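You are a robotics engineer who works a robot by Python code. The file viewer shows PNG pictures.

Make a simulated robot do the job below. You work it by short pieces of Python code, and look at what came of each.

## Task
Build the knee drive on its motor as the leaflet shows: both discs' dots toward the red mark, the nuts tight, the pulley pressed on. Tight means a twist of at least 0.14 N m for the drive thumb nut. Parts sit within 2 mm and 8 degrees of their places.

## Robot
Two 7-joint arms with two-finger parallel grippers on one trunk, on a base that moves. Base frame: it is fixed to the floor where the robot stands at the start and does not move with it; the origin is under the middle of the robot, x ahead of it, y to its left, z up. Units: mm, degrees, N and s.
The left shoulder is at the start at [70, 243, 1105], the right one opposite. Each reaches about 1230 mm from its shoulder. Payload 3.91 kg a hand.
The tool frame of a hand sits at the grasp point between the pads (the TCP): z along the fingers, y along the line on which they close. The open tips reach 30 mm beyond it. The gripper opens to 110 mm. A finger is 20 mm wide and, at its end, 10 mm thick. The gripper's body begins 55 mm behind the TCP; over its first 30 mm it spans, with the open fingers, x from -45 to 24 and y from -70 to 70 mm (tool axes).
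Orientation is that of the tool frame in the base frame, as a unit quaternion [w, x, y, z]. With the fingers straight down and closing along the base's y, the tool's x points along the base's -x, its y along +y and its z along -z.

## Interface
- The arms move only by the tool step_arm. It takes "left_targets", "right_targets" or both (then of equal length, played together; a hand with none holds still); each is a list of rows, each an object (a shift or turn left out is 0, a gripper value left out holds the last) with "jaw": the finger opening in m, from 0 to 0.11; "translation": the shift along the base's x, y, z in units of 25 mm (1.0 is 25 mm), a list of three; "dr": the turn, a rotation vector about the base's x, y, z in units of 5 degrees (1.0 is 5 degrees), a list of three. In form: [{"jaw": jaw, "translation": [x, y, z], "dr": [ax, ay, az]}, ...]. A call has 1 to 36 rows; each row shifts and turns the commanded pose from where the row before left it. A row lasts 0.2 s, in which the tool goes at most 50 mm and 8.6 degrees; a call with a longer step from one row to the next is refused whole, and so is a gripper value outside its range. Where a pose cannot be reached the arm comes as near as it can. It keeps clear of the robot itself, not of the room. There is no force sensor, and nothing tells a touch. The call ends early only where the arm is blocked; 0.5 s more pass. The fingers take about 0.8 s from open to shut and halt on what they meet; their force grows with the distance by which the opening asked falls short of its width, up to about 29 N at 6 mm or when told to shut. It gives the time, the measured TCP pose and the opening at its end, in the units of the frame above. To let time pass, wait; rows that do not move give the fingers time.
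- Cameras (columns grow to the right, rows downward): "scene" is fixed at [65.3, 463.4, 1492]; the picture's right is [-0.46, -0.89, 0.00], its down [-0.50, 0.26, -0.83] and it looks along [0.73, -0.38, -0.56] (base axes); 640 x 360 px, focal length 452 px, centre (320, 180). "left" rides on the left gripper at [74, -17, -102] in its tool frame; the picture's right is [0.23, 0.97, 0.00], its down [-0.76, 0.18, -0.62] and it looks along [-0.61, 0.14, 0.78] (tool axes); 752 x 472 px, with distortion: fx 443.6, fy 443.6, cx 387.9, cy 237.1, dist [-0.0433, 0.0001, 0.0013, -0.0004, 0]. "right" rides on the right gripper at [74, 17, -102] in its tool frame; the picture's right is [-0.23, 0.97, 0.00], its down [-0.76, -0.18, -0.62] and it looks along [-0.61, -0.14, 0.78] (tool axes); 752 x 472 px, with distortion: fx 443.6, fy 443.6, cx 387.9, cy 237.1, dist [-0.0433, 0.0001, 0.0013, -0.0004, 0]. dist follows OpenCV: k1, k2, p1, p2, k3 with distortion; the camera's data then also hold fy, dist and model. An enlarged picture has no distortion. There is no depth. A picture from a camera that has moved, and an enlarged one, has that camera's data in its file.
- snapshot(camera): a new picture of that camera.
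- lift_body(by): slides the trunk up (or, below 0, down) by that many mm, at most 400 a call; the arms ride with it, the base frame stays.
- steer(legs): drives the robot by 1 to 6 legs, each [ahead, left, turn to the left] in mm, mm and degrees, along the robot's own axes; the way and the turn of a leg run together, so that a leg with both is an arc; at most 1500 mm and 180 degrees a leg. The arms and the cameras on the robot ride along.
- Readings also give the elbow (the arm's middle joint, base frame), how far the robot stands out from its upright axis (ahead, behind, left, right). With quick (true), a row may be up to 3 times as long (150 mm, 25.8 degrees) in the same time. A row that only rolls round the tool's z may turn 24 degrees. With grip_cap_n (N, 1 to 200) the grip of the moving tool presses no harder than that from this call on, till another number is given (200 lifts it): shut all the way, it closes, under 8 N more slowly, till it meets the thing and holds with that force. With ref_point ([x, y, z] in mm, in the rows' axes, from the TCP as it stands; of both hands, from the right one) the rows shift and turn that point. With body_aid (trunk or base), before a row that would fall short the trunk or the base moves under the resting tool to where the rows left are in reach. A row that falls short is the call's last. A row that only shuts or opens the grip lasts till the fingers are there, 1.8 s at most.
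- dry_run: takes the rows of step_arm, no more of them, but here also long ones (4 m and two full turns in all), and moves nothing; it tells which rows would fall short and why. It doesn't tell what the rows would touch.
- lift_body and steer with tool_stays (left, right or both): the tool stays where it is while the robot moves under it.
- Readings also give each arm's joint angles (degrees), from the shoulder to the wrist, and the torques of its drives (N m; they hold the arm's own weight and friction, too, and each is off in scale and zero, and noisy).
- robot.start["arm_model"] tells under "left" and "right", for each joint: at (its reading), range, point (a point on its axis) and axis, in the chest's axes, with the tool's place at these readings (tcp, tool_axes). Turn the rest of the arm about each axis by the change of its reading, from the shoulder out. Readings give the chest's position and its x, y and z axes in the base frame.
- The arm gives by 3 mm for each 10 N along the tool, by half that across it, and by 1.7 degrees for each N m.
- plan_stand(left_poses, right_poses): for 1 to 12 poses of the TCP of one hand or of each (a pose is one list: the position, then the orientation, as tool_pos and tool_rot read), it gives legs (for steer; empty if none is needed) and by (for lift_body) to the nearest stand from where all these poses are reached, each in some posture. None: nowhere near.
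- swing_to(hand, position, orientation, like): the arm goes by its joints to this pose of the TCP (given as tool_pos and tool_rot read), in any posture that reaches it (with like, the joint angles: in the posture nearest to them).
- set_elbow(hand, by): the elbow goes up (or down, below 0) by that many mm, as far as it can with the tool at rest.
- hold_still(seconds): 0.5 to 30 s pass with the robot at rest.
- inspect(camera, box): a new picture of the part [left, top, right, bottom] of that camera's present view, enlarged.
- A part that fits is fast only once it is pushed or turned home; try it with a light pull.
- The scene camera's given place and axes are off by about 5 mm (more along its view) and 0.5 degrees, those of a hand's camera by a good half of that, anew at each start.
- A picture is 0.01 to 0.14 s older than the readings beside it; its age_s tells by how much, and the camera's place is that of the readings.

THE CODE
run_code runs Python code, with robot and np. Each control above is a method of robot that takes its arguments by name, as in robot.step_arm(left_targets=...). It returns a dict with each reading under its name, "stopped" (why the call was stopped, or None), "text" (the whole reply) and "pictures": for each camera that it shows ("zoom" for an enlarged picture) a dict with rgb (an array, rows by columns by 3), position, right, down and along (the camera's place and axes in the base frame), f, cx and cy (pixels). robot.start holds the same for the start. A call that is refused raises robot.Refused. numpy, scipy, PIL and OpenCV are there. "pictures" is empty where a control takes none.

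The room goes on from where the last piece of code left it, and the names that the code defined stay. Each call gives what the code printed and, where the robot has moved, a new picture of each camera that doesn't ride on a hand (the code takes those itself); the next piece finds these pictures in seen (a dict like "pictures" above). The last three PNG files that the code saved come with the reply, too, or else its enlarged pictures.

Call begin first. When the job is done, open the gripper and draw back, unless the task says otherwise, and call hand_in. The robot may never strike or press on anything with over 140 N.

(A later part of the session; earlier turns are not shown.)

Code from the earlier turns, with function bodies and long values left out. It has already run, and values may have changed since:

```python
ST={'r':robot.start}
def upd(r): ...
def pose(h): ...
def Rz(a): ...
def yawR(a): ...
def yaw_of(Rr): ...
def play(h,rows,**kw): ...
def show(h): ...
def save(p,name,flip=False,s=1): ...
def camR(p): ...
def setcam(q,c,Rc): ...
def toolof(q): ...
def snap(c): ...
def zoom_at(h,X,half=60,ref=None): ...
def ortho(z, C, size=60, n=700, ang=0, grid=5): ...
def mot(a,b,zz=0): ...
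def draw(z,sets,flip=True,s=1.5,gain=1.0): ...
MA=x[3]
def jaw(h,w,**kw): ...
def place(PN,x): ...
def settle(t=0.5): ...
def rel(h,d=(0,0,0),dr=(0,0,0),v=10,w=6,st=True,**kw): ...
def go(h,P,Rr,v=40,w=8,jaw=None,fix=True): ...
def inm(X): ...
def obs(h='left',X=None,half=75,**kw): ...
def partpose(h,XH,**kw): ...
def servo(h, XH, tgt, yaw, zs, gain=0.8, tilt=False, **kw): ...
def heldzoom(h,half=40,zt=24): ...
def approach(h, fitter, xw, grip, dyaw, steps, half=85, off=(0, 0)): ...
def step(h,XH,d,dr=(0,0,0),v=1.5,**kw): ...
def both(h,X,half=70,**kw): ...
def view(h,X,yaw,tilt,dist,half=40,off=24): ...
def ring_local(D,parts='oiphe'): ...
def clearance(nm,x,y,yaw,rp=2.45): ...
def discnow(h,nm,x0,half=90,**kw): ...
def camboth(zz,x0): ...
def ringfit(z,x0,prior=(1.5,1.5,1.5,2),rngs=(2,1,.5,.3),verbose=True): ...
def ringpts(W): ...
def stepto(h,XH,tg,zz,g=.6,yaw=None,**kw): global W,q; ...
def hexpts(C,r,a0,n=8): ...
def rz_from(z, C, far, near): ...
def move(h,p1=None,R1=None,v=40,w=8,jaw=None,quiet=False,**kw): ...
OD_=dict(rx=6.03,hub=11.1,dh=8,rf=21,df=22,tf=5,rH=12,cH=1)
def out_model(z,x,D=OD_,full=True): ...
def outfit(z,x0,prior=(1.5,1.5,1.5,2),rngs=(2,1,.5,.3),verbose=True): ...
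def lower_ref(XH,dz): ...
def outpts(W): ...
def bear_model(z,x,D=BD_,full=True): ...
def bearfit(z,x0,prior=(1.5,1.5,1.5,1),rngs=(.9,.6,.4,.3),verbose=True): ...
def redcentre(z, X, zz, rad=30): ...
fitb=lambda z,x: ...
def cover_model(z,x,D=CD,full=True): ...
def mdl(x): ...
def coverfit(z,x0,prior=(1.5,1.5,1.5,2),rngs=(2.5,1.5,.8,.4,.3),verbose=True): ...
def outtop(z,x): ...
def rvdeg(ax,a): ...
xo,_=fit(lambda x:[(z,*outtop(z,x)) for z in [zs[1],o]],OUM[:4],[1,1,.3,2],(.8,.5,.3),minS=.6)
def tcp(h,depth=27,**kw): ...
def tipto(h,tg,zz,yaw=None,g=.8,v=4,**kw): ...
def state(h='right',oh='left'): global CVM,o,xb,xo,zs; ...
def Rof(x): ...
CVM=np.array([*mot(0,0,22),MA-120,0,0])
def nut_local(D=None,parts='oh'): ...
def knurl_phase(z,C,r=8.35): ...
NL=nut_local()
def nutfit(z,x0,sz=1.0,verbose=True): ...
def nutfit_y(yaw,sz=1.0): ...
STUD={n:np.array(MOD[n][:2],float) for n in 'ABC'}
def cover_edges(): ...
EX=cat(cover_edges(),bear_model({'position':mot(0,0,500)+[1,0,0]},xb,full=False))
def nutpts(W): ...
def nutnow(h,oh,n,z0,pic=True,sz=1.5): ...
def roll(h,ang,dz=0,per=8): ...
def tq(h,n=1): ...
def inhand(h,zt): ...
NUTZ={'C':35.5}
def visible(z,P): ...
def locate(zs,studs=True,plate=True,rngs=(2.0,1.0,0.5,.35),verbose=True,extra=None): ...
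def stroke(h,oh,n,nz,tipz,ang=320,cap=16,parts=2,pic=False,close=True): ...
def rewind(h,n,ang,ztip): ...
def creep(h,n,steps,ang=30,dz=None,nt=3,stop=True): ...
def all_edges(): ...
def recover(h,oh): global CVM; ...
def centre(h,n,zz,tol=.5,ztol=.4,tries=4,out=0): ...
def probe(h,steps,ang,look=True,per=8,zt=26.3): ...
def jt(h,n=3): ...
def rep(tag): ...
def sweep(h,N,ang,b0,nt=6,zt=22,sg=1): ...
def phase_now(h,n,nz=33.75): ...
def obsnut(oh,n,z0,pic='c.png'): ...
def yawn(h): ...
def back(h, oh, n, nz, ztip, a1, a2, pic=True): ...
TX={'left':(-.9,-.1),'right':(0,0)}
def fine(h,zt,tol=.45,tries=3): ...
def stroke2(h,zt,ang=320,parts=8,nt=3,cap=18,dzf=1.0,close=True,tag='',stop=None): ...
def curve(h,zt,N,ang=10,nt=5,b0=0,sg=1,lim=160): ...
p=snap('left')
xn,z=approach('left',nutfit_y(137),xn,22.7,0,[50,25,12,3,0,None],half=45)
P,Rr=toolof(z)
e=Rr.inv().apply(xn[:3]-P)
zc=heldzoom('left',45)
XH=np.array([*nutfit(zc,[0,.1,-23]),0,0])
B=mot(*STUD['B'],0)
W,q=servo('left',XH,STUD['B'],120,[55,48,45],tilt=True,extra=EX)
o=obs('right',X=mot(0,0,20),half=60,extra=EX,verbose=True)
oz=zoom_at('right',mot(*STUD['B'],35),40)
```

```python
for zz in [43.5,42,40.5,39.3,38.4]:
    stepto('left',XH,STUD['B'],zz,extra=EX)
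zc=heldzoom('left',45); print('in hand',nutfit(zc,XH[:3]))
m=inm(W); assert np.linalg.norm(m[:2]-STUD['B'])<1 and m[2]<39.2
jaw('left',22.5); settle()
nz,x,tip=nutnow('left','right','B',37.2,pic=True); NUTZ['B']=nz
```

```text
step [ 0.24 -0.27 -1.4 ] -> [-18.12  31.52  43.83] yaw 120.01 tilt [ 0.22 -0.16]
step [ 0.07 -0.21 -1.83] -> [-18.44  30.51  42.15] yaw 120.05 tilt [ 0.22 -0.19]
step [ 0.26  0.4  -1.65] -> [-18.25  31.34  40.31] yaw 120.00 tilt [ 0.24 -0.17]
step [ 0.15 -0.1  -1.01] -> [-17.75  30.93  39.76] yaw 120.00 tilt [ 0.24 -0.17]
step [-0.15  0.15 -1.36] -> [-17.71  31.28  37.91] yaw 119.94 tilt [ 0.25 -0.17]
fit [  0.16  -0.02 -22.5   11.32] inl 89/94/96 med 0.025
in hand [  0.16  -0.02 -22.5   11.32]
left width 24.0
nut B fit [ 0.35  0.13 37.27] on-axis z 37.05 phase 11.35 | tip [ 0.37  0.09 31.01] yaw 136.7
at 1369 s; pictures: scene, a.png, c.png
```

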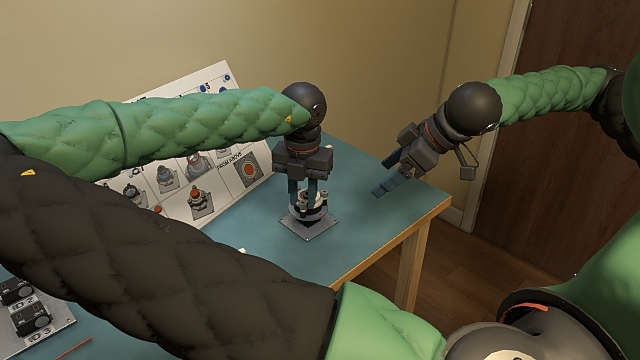

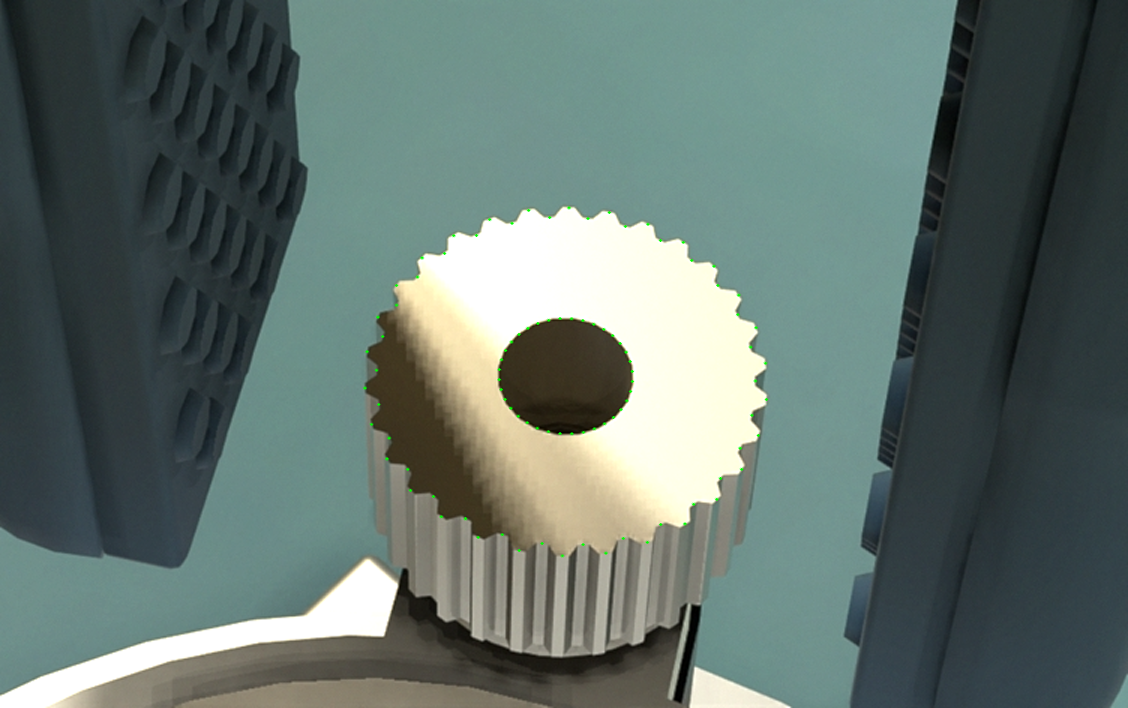

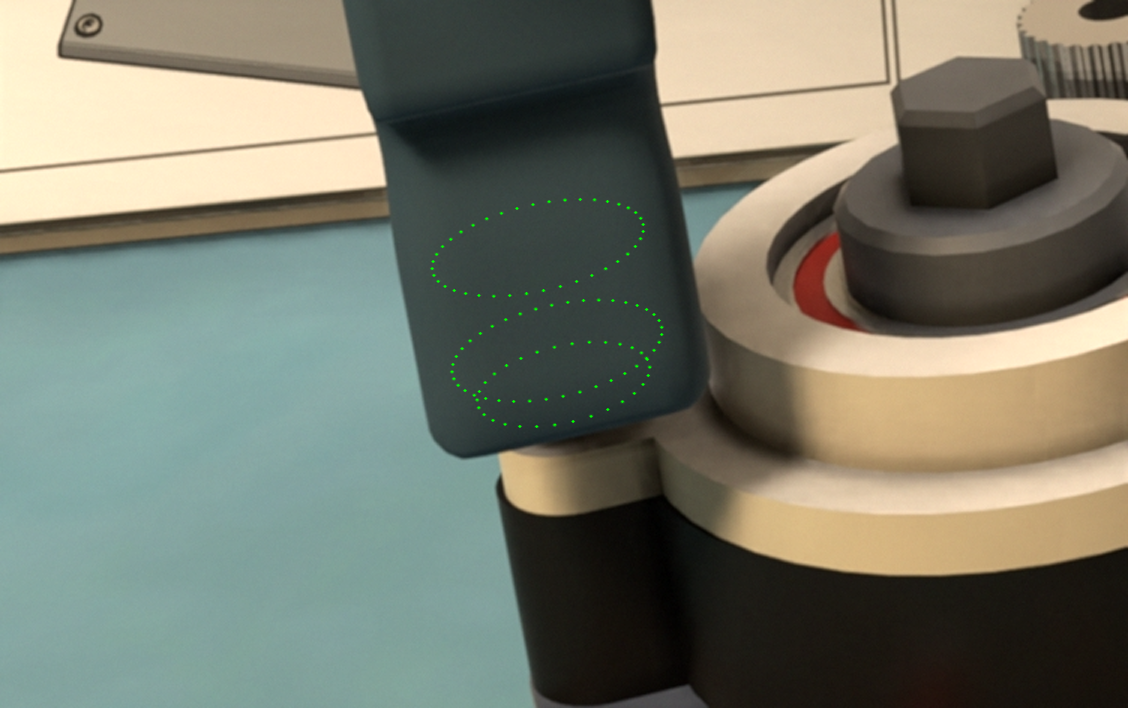

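```python
def back2(h,oh,n,nz,ztip,a1,a2,a3,pic=True,op=21.5):
    jaw(h,op); roll(h,a1); settle()
    nzo,oz=obsnut(oh,n,nz,'c.png' if pic else None); NUTZ[n]=nzo
    roll(h,a2); settle()
    m=centre(h,n,ztip,tol=.8,ztol=.3,tries=4)
    if a3==0: return nzo,m[2]
    assert m[2]>30.6
    roll(h,a3); settle()
    fine(h,29.5-(nzo-m[2]),tol=.55); print('j7',yawn(h))
    return nzo,m[2]
jaw('left',21.5)
m=centre('left','B',32.4,tol=.6,ztol=.4)
roll('left',130); settle(); fine('left',29.5-(37.1-m[2])); show('left')
stroke2('left',29.5-(37.1-m[2]),parts=4,nt=1,tag='B1',dzf=.8)
nzo,tz=back2('left','right','B',36.4,32.0,103,87,130)
assert nzo<36.7
stroke2('left',29.5-(nzo-tz),parts=4,nt=1,tag='B2',dzf=.5)
nzo,tz=back2('left','right','B',35.7,31.6,103,87,130)
```

```text
left width 22.1
  centre [ 0.15  0.07 32.16] tilt [0.03 0.04] yaw 136.8 tries 4 (161, 206)
  fine [ -0.99  -0.47 -24.47   1.55] tries 3
left t 1381.5 [741.7 156.3 955.6] yaw -93.7 zax [-0.016, -0.007, -1.0] w 22.1 J [118.2, 44.9, -117.6, 122.9, -76.4, 73.8, 157.5]
left width 15.9
   start in hand [ -1.05   0.   -23.52   1.06]
   0 tq 0.10 slip -0.1 in hand [ -0.94   0.02 -23.71] j7 79.1 w 15.8
   1 tq 0.19 slip -0.1 in hand [ -0.68   0.04 -24.05] j7 -0.2 w 15.8
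   2 tq 0.27 slip 0.3 in hand [ -0.58   0.09 -24.13] j7 -79.7 w 15.8
   3 tq 0.01 slip -0.0 in hand [ -0.75   0.02 -24.12] j7 -160.1 w 15.8
  mean tq 0.143
left width 21.6
  observer: nut top z 36.50 [-0.08  0.18] 40
  centre [-0.57 -0.05 31.79] tilt [-0.12  0.25] yaw 136.8 tries 0 (170, 211)
  fine [ -0.89   0.19 -24.84   4.27] tries 0
j7 157.9
left width 15.9
   start in hand [ -1.49   0.04 -24.6    3.18]
   0 tq 0.01 slip -1.2 in hand [ -1.3    0.02 -24.75] j7 78.9 w 15.9
   1 tq 0.17 slip -0.8 in hand [ -0.84   0.09 -25.08] j7 -0.2 w 15.9
   2 tq 0.36 slip -0.2 in hand [ -0.99   0.01 -24.58] j7 -80.2 w 15.9
   3 tq 0.30 slip 0.1 in hand [ -0.89   0.03 -24.76] j7 -159.7 w 15.9
  mean tq 0.210
left width 21.7
  observer: nut top z 35.75 [-0.08  0.17] 40
  centre [-0.18  0.03 31.67] tilt [-0.03  0.15] yaw 136.0 tries 1 (147, 203)
  fine [ -0.73  -0.43 -25.3    4.38] tries 1
j7 157.9
at 1432 s; pictures: scene, c.png
```

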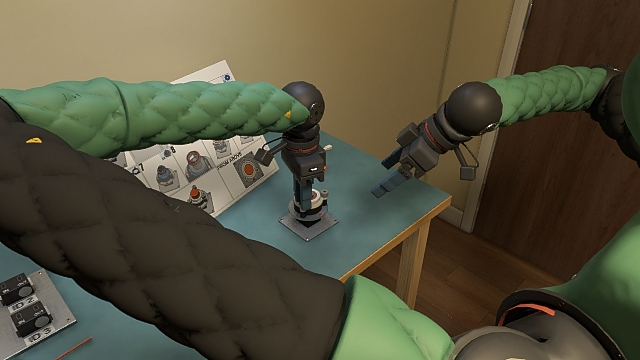

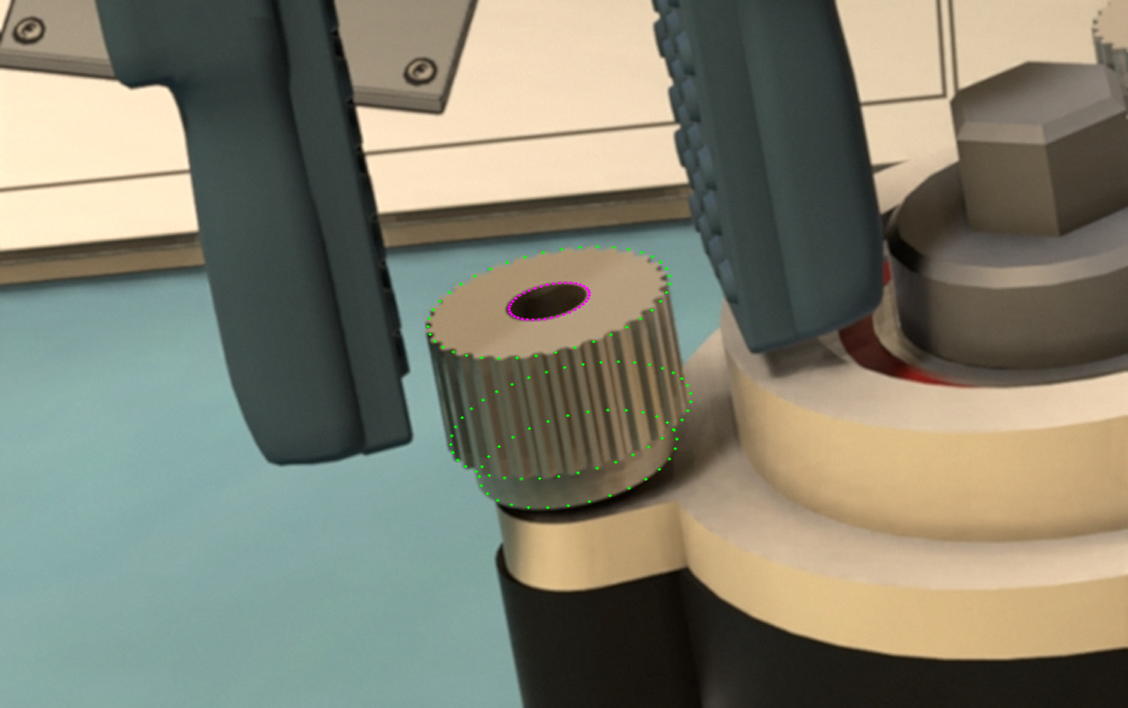

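```python
stroke2('left',29.5-(nzo-tz),parts=4,nt=1,tag='B3',dzf=.3)
nzo,tz=back2('left','right','B',35.05,31.3,103,87,130)
stroke2('left',29.5-(nzo-tz),parts=4,nt=1,tag='B4',dzf=0,stop=3)
nzo,tz=back2('left','right','B',34.35,31.0,103,87,130)
```

```text
left width 15.5
   start in hand [ -0.98   0.02 -25.26   3.61]
   0 tq 0.10 slip -1.7 in hand [ -0.79   0.03 -25.35] j7 79.0 w 15.4
   1 tq 0.21 slip -0.5 in hand [ -0.43   0.11 -25.63] j7 -0.2 w 15.4
   2 tq 0.25 slip 0.1 in hand [ -0.48   0.09 -25.55] j7 -79.6 w 15.4
   3 tq 0.08 slip -0.1 in hand [ -0.75   0.01 -25.25] j7 -159.8 w 15.4
  mean tq 0.160
left width 23.4
  observer: nut top z 35.03 [-0.08  0.17] 40
  centre [ 0.39  0.16 31.33] tilt [0.14 0.14] yaw 136.8 tries 0 (167, 208)
  fine [ -0.62   0.1  -25.68   4.88] tries 0
j7 157.9
left width 15.8
   start in hand [ -0.9    0.04 -26.14   4.1 ]
   0 tq 0.18 slip -2.9 in hand [ -0.68   0.02 -25.99] j7 79.0 w 15.7
   1 tq 0.14 slip -0.1 in hand [ -0.22   0.09 -26.57] j7 0.0 w 15.7
   2 tq 0.27 slip 0.1 in hand [ -0.54   0.05 -26.02] j7 -80.0 w 15.7
   3 tq 0.24 slip -0.2 in hand [ -0.57   0.03 -26.14] j7 -159.9 w 15.7
  mean tq 0.208
left width 21.4
  observer: nut top z 34.31 [-0.08  0.17] 40
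  centre [-0.14 -0.2  31.46] tilt [0.12 0.13] yaw 136.9 tries 4 (166, 208)
  fine [ -1.39  -0.58 -26.53   4.55] tries 3
j7 158.0
at 1488 s; pictures: scene, c.png
```

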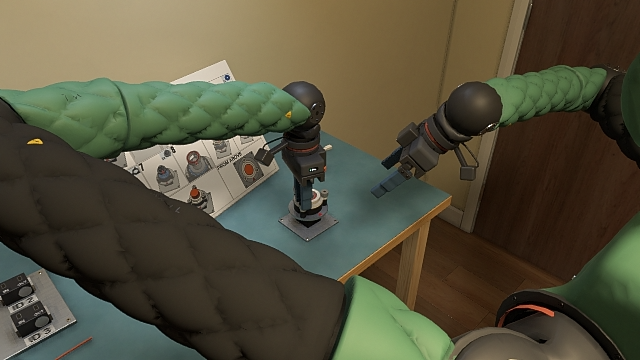

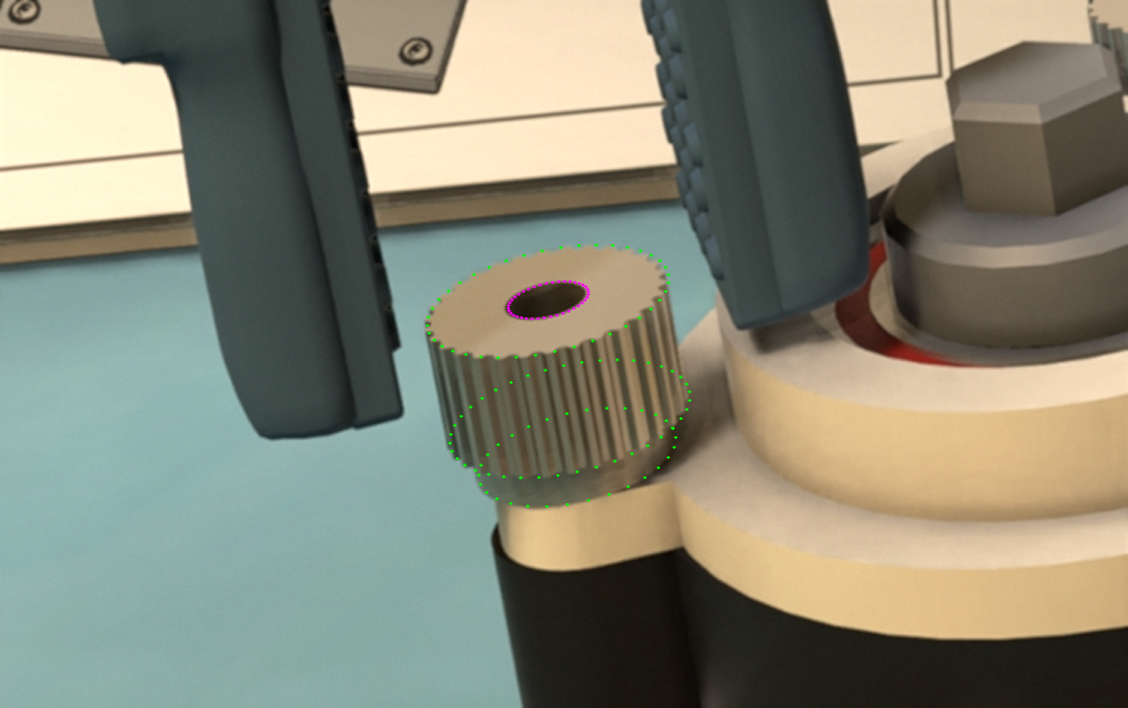

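```python
jaw('left',0,grip_cap_n=200); settle()
h='left'; x0h,_=inhand(h,26.5); cum=0; rows=[]
roll(h,-60); x0h,_=inhand(h,26.5); cum=60
for k in range(26):
    T=[roll(h,-10/3)[h+'_joint torques'][6] for i in range(3)]
    xh,_=inhand(h,26.5); sl=(xh[3]-x0h[3]+.8)%12-.8; x0h=xh; cum+=10-sl; w=ST['r'][h+'_width']
    rows.append((cum,sl,-(np.mean(T)-.17),w,xh[2],yawn(h)))
    if w<14: break
for r_ in rows: print('turn %6.1f slip %5.1f tq %5.2f w %.1f z %.1f j7 %.0f'%r_)
cB=np.array(rows)
```

```text
left width 15.4
turn   69.6 slip   0.4 tq -0.18 w 15.3 z -26.8 j7 89
turn   78.9 slip   0.7 tq -0.06 w 15.4 z -26.6 j7 79
turn   88.5 slip   0.4 tq -0.12 w 15.4 z -26.7 j7 70
turn   98.1 slip   0.4 tq -0.03 w 15.4 z -27.0 j7 60
turn  106.6 slip   1.5 tq  0.04 w 15.4 z -26.7 j7 50
turn  116.3 slip   0.3 tq -0.03 w 15.4 z -26.8 j7 40
turn  117.1 slip   9.2 tq  0.03 w 15.8 z -26.6 j7 30
turn  117.3 slip   9.7 tq -0.16 w 15.7 z -26.7 j7 20
turn  117.2 slip  10.2 tq -0.03 w 15.3 z -26.7 j7 10
turn  124.3 slip   2.9 tq  0.00 w 15.3 z -26.6 j7 1
turn  133.7 slip   0.6 tq -0.04 w 15.3 z -26.7 j7 -10
turn  142.4 slip   1.3 tq  0.07 w 15.4 z -26.5 j7 -20
turn  151.6 slip   0.8 tq  0.15 w 15.4 z -26.3 j7 -30
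turn  160.7 slip   0.9 tq  0.09 w 15.4 z -26.4 j7 -40
turn  165.3 slip   5.4 tq -0.04 w 15.8 z -26.5 j7 -49
turn  165.1 slip  10.1 tq -0.06 w 15.6 z -26.7 j7 -60
turn  164.9 slip  10.2 tq -0.21 w 15.4 z -26.3 j7 -70
turn  166.0 slip   8.9 tq -0.01 w 15.6 z -26.4 j7 -79
turn  169.8 slip   6.1 tq  0.04 w 15.8 z -26.4 j7 -90
turn  170.3 slip   9.5 tq -0.08 w 15.8 z -26.3 j7 -100
turn  170.9 slip   9.5 tq -0.05 w 15.4 z -26.3 j7 -110
turn  171.0 slip   9.8 tq -0.06 w 15.3 z -26.2 j7 -120
turn  179.0 slip   2.0 tq  0.16 w 15.4 z -26.3 j7 -129
turn  186.4 slip   2.6 tq  0.03 w 15.5 z -26.2 j7 -139
turn  186.5 slip   9.9 tq  0.08 w 15.8 z -26.3 j7 -150
turn  187.2 slip   9.3 tq -0.18 w 15.6 z -26.2 j7 -159
at 1531 s; pictures: scene, 3956_zoom.png, 3961_zoom.png, 3966_zoom.png
```

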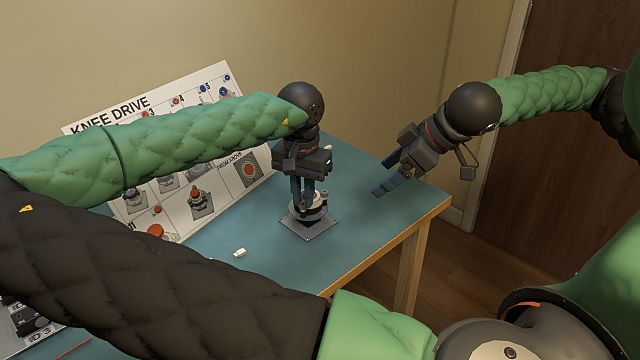

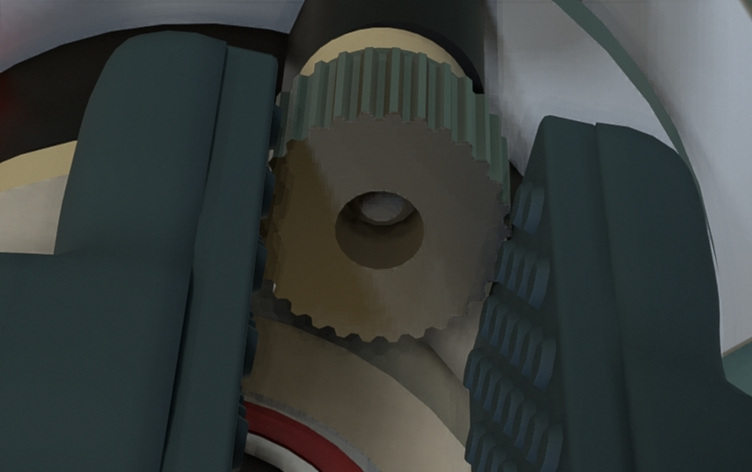

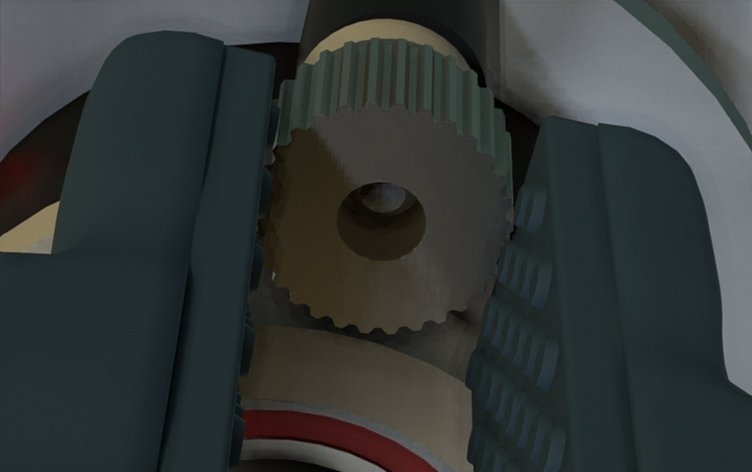

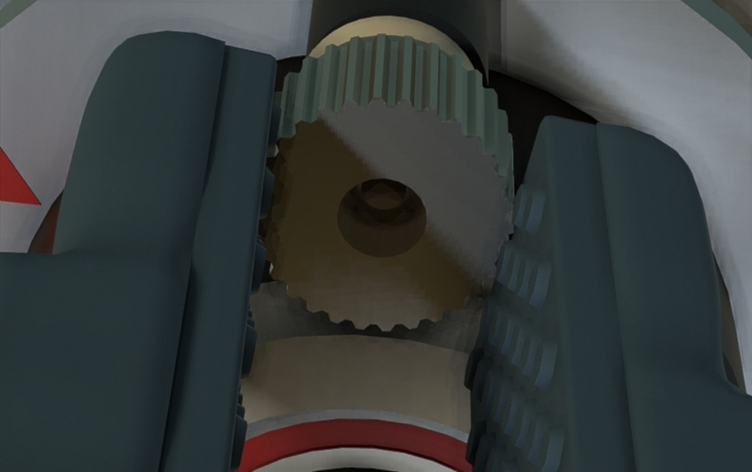

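```python
def obsphase(oh,n,nz):
    o=obs(oh,X=mot(0,0,20),half=60,extra=EX,verbose=False); oz=zoom_at(oh,mot(*STUD[n],nz-4),35); setcam(oz,o['position'],camR(o))
    x=nutfit(oz,mot(*STUD[n],nz),.2,verbose=False); return (x[3]-MA)%12
nzo,tz=back2('left','right','B',34.0,31.0,103,87,0)
ph,x,z=phase_now('left','B',nzo); print('phase',ph,inm(x))
for k,(a,n) in enumerate([(40,3),(35,3),(45,3),(32,2),(38,3)]):
    roll('left',a); settle(); xh=fine('left',26.6,tries=1)
    jaw('left',0,grip_cap_n=200); settle()
    r=play('left',[{'dr':[0,0,-a/n/5]}]*n,quick=True)
    t0=r['left_joint torques'][6]; w=r['left_width']
    jaw('left',21.5); settle()
    p2,x,z=phase_now('left','B',nzo); print(a,'adv %.1f'%((ph-p2+2)%12-2),'tq',t0,'w',w,'yaw',yaw_of(pose('left')[1])); ph=p2
```

```text
left width 21.7
  observer: nut top z 34.05 [-0.07  0.16] 40
  centre [ 0.32 -0.39 31.27] tilt [-0.13  0.33] yaw 137.0 tries 2 (164, 210)
phase 5.517506148761335 [-17.71  31.25  34.1 ]
  fine [ -0.51  -0.24 -26.2    1.35] tries 0
left width 15.6
left width 21.7
40 adv -1.7 tq 0.02 w 15.7 yaw 137.18472529764747
  fine [ -0.7   -0.25 -26.37   7.83] tries 0
left width 15.6
left width 21.1
35 adv 1.9 tq 0.08 w 15.5 yaw 137.07621549626603
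  fine [ -0.62  -0.42 -26.24   7.85] tries 1
left width 15.6
left width 21.3
45 adv 8.6 tq 0.27 w 15.6 yaw 136.67329074990192
  fine [ -0.56  -0.23 -26.22   0.4 ] tries 0
left width 15.5
left width 21.5
32 adv 6.2 tq 0.5 w 15.5 yaw 136.92874952172548
  fine [ -0.09  -0.37 -26.23   0.23] tries 1
left width 15.4
left width 21.5
38 adv 5.5 tq 0.09 w 15.5 yaw 137.1833803457716
at 1569 s; pictures: scene, c.png
```

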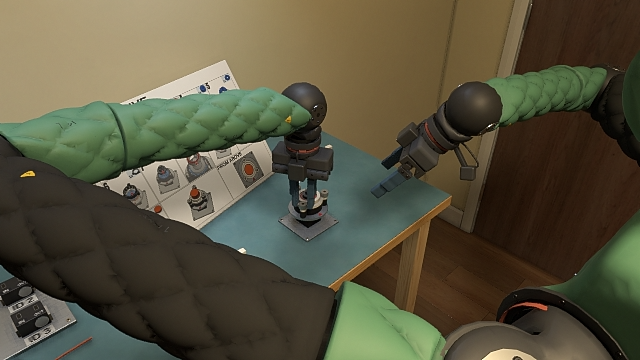

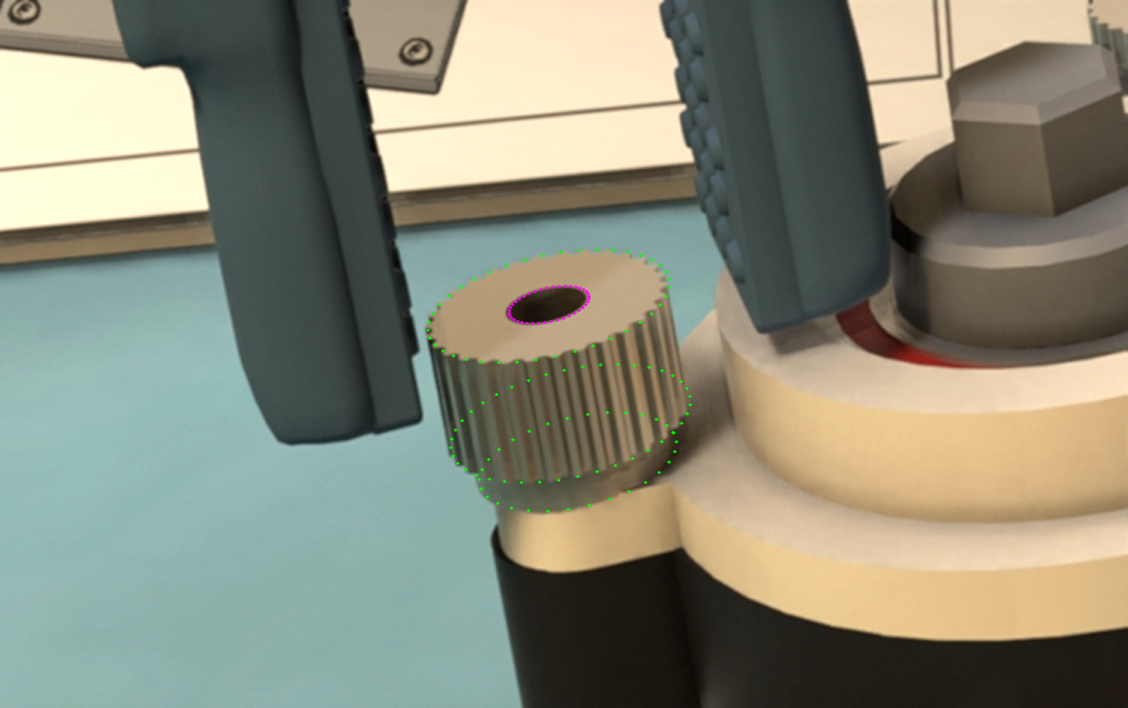

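```python
def brisk(h,n,seq,nz=34.0,op=21.5,zt=26.5,fin=True):
    ph,x,z=phase_now(h,n,nz); res=[]
    for (a,k) in seq:
        roll(h,a); settle()
        if fin:
            zc=heldzoom(h,45,zt); xh=nutfit(zc,[TX[h][0],0,-zt],.15,verbose=False); e=xh[:2]-TX[h]
            if np.linalg.norm(e)>.7: rel(h,Rz(yaw_of(pose(h)[1])).apply([.6*e[0],.6*e[1],0]),v=3)
        w0=upd(robot.step_arm(**{h+'_targets':[{'jaw':0}]},grip_cap_n=200))[h+'_width']; settle()
        r=play(h,[{'dr':[0,0,-a/k/5]}]*k,quick=True)
        t0=r[h+'_joint torques'][6]; w=r[h+'_width']
        upd(robot.step_arm(**{h+'_targets':[{'jaw':op/1000}]})); settle()
        p2,x,z=phase_now(h,n,nz); adv=(ph-p2+2)%12-2; res.append(adv)
        P,Rr=toolof(z); tip=inm(P+Rr.apply([0,0,29.5]))
        print('sweep %d/%d adv %.1f tq %.2f w %.1f->%.1f yaw %.1f tip z %.1f'%(a,k,adv,t0,w0,w,yaw_of(Rr),tip[2])); ph=p2
        if w<14: break
    return res
brisk('left','B',[(20,1),(20,1),(23,1),(16,1),(40,3),(35,3),(45,3)])
```

```text
sweep 20/1 adv 4.6 tq 0.21 w 15.5->15.8 yaw 137.2 tip z 29.7
sweep 20/1 adv 2.1 tq 0.23 w 15.6->15.7 yaw 137.0 tip z 30.0
sweep 23/1 adv 1.9 tq 0.17 w 15.5->15.6 yaw 137.3 tip z 30.4
sweep 16/1 adv 0.2 tq 0.00 w 15.5->15.9 yaw 137.2 tip z 30.4
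sweep 40/3 adv 0.7 tq 0.11 w 15.5->15.6 yaw 137.0 tip z 30.1
sweep 35/3 adv 0.8 tq 0.35 w 15.7->15.7 yaw 137.0 tip z 30.6
sweep 45/3 adv 0.4 tq -0.11 w 15.5->16.0 yaw 137.3 tip z 30.1
at 1605 s; pictures: scene, 4141_zoom.png, 4148_zoom.png, 4149_zoom.png
```

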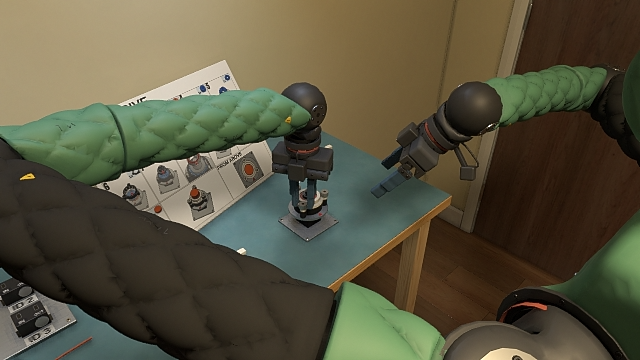

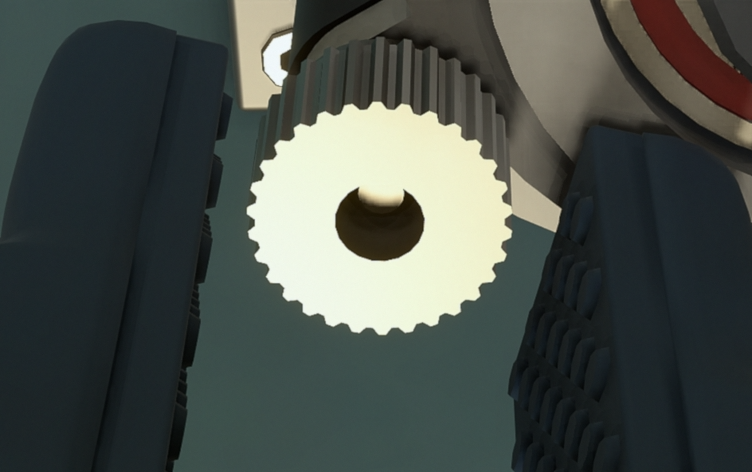

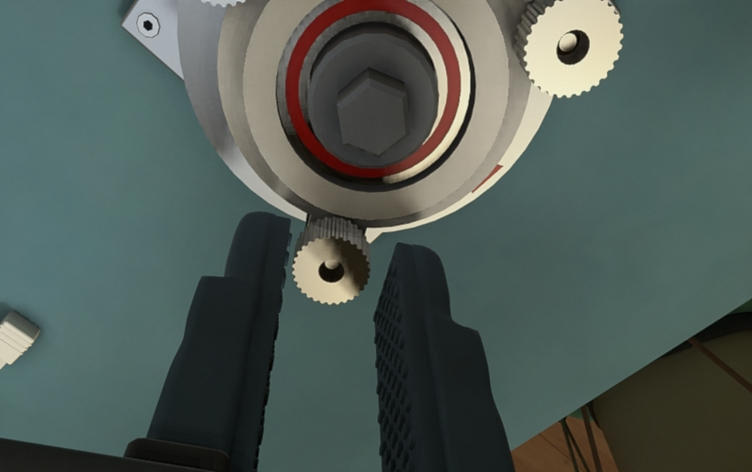

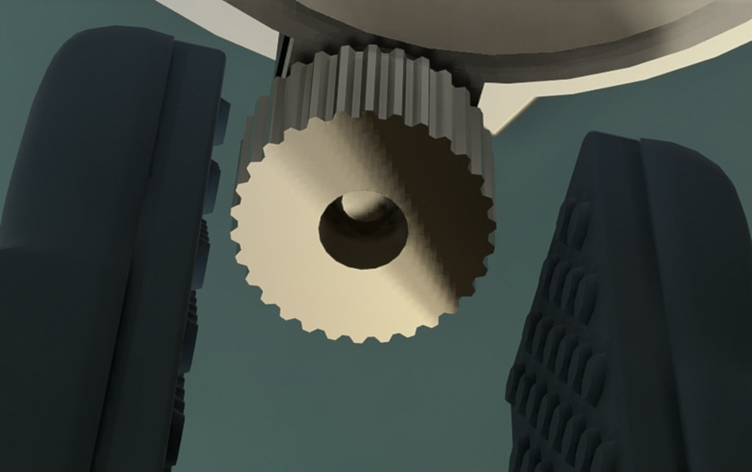

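```python
m=centre('left','B',31.2,tol=.8,ztol=.3,tries=4); assert m[2]>30.7
r=brisk('left','B',[(100,4),(75,3),(120,5)],fin=False)
m=centre('left','B',31.2,tol=.8,ztol=.3,tries=4)
```

```text
centre [ 0.72  0.04 31.45] tilt [-0.24  0.15] yaw 137.4 tries 2 (170, 210)
sweep 100/4 adv 1.6 tq 0.20 w 15.9->15.7 yaw 137.1 tip z 30.9
sweep 75/3 adv 0.6 tq 0.08 w 15.1->15.2 yaw 137.0 tip z 30.7
sweep 120/5 adv -0.1 tq 0.14 w 15.7->15.8 yaw 137.0 tip z 31.7
  centre [ 0.15 -0.63 31.23] tilt [-0.03  0.05] yaw 137.0 tries 1 (166, 207)
at 1629 s; pictures: scene, 4193_zoom.png, 4195_zoom.png, 4199_zoom.png
```

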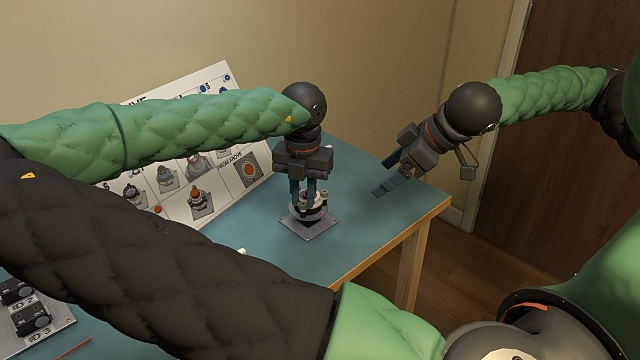

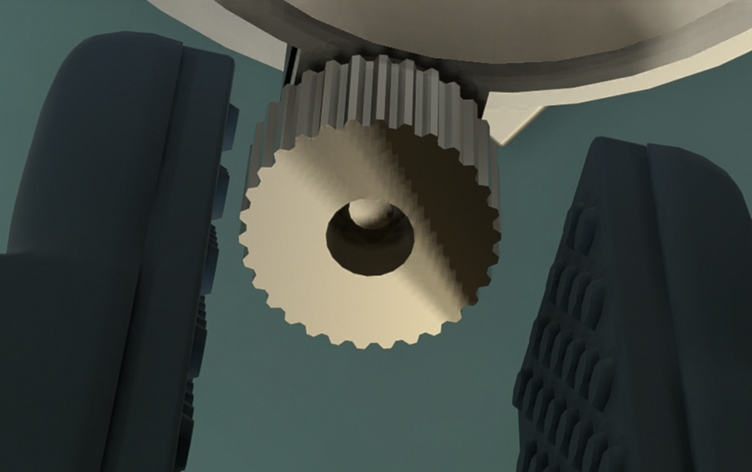

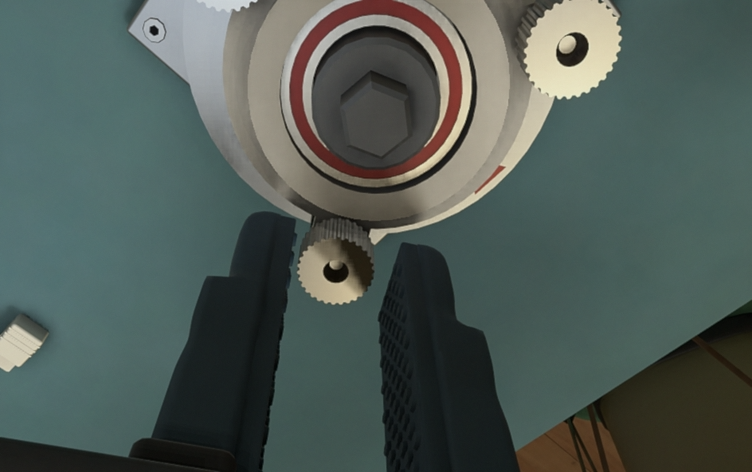

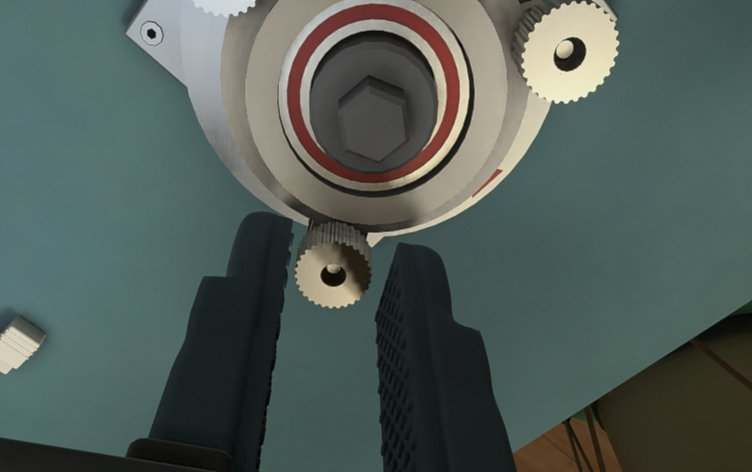

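```python
m=centre('left','B',31,tol=.6,ztol=1,tries=3,out=1.5)
m=centre('left','B',27.2,tol=.7,ztol=.6,tries=3,out=1.5)
roll('left',-12); settle()
r=brisk('left','B',[(25,2),(25,1),(24,3)],fin=False,op=22.5)
roll('left',12); rel('left',(0,0,22),v=6)
go('left',[*mot(*STUD['A'],0)[:2],980],yawR(MA),fix=False,jaw=21.5)
m=centre('left','A',40,tol=.6,ztol=1,tries=3)
m=centre('left','A',31.2,tol=.7,ztol=.3,tries=4); assert m[2]>30.7
r=brisk('left','A',[(100,4),(75,3),(120,5)],fin=False)
```

```text
centre [-0.23 -0.58 31.24] tilt [-0.04  0.02] yaw 137.0 tries 3 (164, 208)
  centre [ 0.26  0.09 26.91] tilt [-0.05  0.06] yaw 137.0 tries 1 (161, 200)
sweep 25/2 adv 0.1 tq 0.22 w 15.4->16.1 yaw 125.3 tip z 27.2
sweep 25/1 adv 0.7 tq 0.23 w 15.6->15.9 yaw 125.4 tip z 29.1
sweep 24/3 adv 0.2 tq 0.21 w 15.6->16.0 yaw 125.3 tip z 28.6
left t 1656.9 [800.8 143.1 981.9] yaw 17.0 zax [-0.002, -0.0, -1.0] w 21.9 J [106.1, 44.3, -101.1, 114.6, -79.8, 85.4, -94.3]
  centre [-0.11 -0.93 39.63] tilt [-0.42 -0.15] yaw 17.0 tries 3 (135, 205)
  centre [-0.32  0.25 31.14] tilt [-0.41 -0.13] yaw 16.9 tries 1 (140, 199)
sweep 100/4 adv -0.0 tq 0.36 w 15.1->15.3 yaw 17.0 tip z 32.0
sweep 75/3 adv 0.9 tq 0.44 w 15.9->0.0 yaw 16.6 tip z 31.9
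at 1676 s; pictures: scene, 4294_zoom.png, 4303_zoom.png, 4304_zoom.png
```

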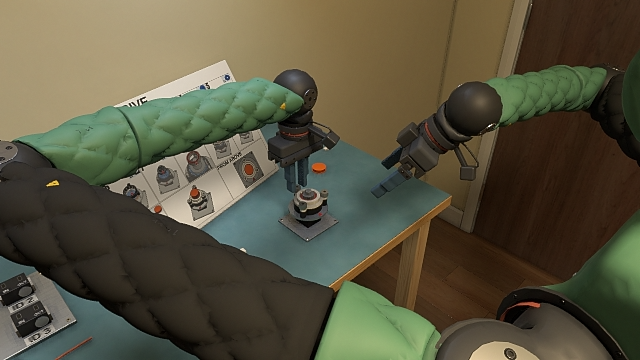

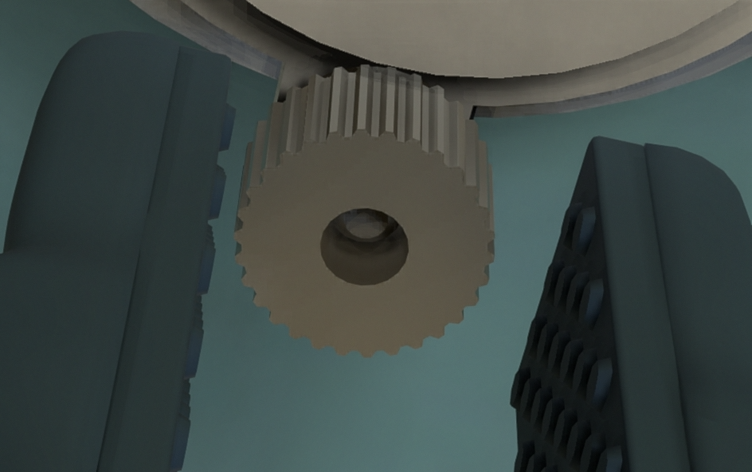

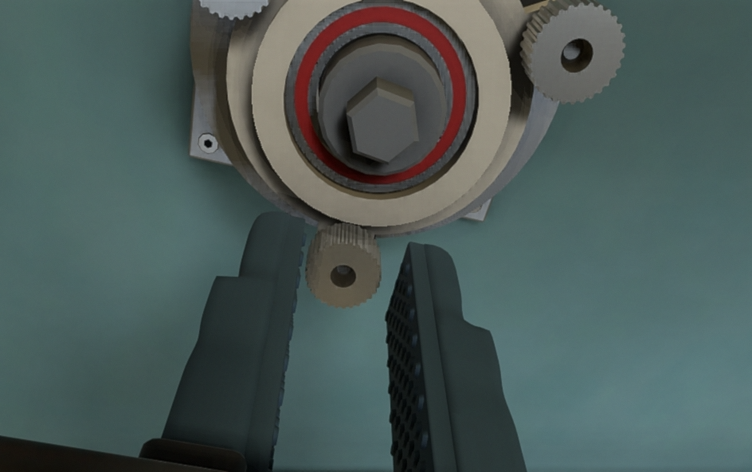

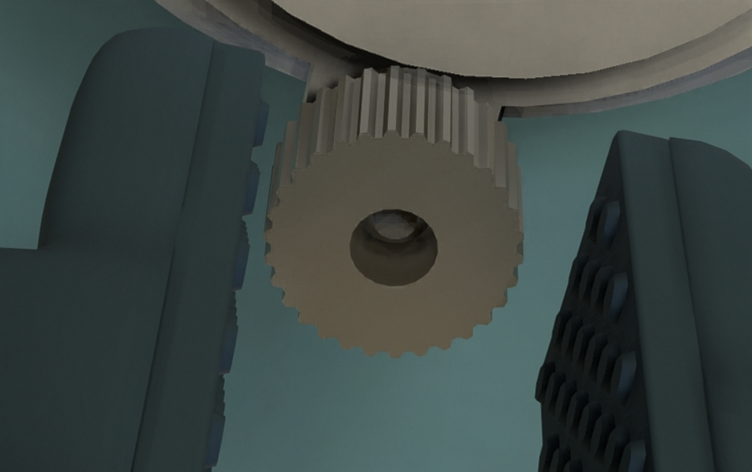

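```python
m=centre('left','A',30.9,tol=.7,ztol=.3,tries=5); assert m[2]>30.55
r=brisk('left','A',[(75,3)],fin=False)
m=centre('left','A',30.9,tol=.7,ztol=.3,tries=5); assert m[2]>30.55
r=brisk('left','A',[(66,3)],fin=False)
m=centre('left','A',31,tol=.6,ztol=1,tries=3,out=1.5)
m=centre('left','A',27.2,tol=.7,ztol=.6,tries=3,out=1.5)
roll('left',-12); settle()
r=brisk('left','A',[(25,2),(25,1)],fin=False,op=22.5)
roll('left',12); rel('left',(0,0,25),v=6)
for n in 'ABC': obsnut('right',n,34,None)
o=obs('right',X=mot(0,0,20),half=60,extra=EX); save(draw(o,[cover_model(o,CVM)[0]],gain=1.3),'a.png')
```

```text
centre [ 0.33 -0.55 30.62] tilt [-0.3  -0.07] yaw 16.7 tries 4 (144, 204)
sweep 75/3 adv 9.2 tq 0.39 w 15.7->15.7 yaw 16.9 tip z 30.4
  centre [-0.16  0.48 31.05] tilt [-0.36 -0.11] yaw 17.0 tries 2 (142, 198)
sweep 66/3 adv 5.1 tq 0.02 w 15.6->15.5 yaw 17.1 tip z 30.8
  centre [-0.05 -0.1  30.72] tilt [-0.38 -0.39] yaw 17.1 tries 2 (143, 205)
  centre [ 0.17 -0.55 27.  ] tilt [-0.36 -0.27] yaw 17.0 tries 1 (137, 194)
sweep 25/2 adv 0.6 tq 0.11 w 15.5->15.8 yaw 5.0 tip z 27.1
sweep 25/1 adv 2.0 tq -0.07 w 15.6->16.0 yaw 5.1 tip z 28.1
  observer: nut top z 34.07 [ 0.02 -0.01] 40
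  observer: nut top z 34.08 [-0.05  0.11] 40
  observer: nut top z 33.92 [ 0.02 -0.09] 40
   locate [ 0.25  1.76 -0.64  0.11  0.08  0.03] 195 232
at 1712 s; pictures: scene, a.png
```

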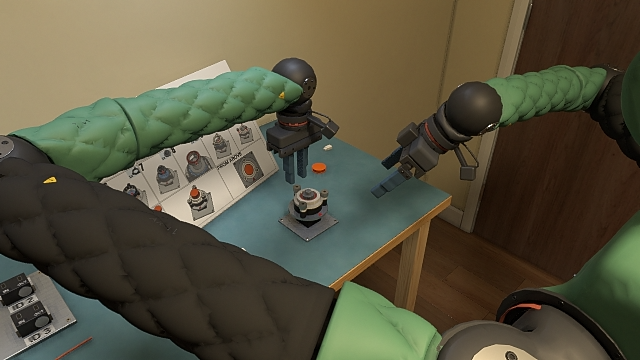

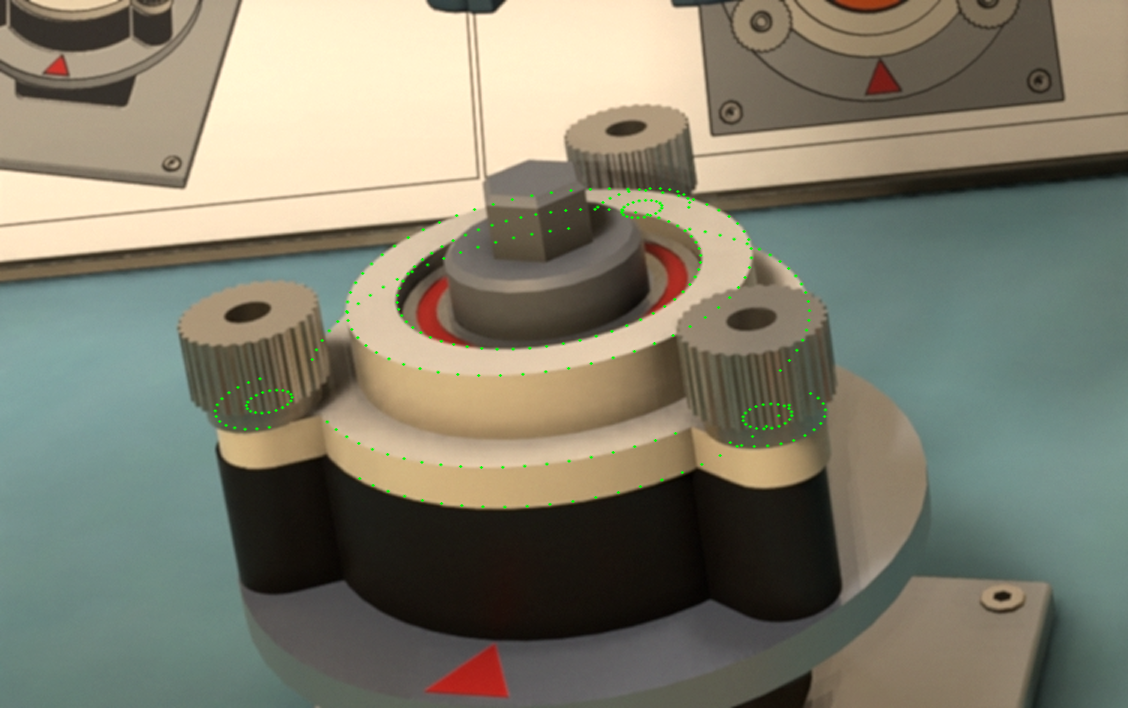

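```python
print(xo, inm(xo), xo[3]-MA)
zs=both('left',mot(0,0,40),45,extra=EX)
save(ortho(zs[1],mot(0,0,43),size=36,ang=MA,grid=2),'a.png')
```

```text
[766.65 131.52 937.46 -12.84] [ 0.02 -0.31 42.88] -29.613692808638262
   locate [-0.38  0.12 -0.29 -0.09  0.2   0.12] 172 253
at 1712 s; pictures: a.png
```

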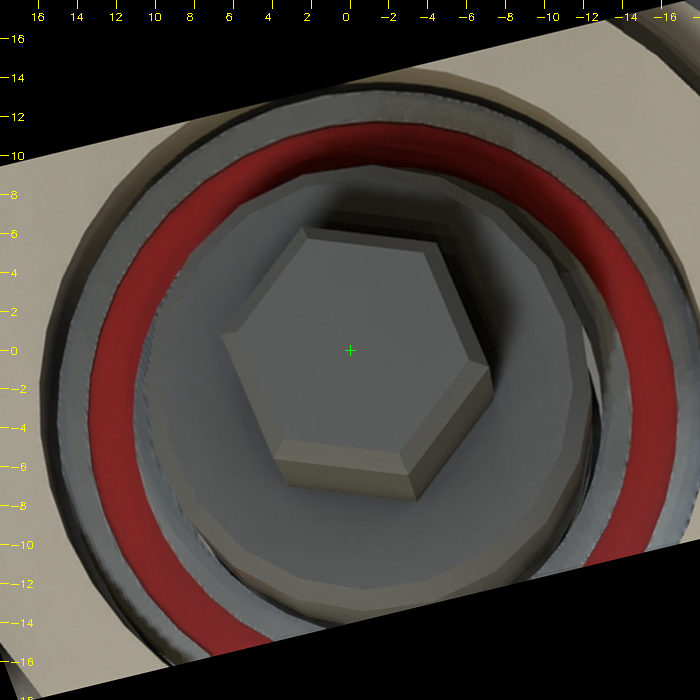

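```python
import os,glob
print(os.getcwd()); fs=sorted(glob.glob('*_zoom.png'),key=lambda s:int(s.split('_')[0])); print(len(fs),fs[:3],fs[-3:])
print(OD_)
from PIL import Image
if fs:
    im=Image.open(fs[-1]); print(im.info)
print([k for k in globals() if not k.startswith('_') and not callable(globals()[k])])
```

```text
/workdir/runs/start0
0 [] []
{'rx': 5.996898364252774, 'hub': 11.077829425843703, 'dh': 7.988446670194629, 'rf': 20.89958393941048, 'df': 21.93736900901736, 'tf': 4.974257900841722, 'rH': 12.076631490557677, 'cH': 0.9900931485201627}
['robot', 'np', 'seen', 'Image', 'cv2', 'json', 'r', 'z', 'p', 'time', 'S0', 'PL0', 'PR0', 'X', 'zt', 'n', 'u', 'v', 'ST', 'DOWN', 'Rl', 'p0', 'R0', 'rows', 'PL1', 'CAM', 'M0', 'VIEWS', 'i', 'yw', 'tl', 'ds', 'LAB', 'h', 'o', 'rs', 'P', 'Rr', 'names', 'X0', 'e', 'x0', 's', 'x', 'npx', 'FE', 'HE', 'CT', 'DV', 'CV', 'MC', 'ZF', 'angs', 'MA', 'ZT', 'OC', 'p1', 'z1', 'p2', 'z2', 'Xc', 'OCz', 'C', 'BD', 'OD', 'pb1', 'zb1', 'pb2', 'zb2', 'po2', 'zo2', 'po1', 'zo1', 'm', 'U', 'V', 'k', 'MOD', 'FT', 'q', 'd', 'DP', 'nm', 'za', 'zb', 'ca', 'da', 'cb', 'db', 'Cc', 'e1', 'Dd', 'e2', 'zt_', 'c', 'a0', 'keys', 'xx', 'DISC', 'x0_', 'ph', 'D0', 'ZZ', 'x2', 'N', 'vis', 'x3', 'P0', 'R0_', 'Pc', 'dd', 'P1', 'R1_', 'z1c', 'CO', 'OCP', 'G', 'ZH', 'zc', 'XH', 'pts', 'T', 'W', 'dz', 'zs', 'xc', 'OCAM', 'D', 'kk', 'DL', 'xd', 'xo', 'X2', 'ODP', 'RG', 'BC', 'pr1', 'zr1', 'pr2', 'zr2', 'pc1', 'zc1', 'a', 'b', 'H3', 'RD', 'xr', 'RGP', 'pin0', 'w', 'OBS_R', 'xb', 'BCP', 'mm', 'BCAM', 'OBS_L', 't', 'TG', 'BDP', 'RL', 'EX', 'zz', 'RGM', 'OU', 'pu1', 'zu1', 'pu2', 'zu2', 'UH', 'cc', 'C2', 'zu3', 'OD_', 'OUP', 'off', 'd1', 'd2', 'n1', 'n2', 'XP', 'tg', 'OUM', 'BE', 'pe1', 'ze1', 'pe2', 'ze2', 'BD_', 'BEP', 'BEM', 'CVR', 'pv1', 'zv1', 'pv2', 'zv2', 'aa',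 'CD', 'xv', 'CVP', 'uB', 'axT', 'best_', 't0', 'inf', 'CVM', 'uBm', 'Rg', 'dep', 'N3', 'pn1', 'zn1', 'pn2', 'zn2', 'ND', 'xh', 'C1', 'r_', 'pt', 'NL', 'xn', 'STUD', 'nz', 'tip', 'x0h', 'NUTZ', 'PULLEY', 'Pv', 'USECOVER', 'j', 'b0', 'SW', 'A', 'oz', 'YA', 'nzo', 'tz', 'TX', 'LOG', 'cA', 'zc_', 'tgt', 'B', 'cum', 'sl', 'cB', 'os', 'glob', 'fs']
at 1712 s; pictures: none, as the robot has not moved
```

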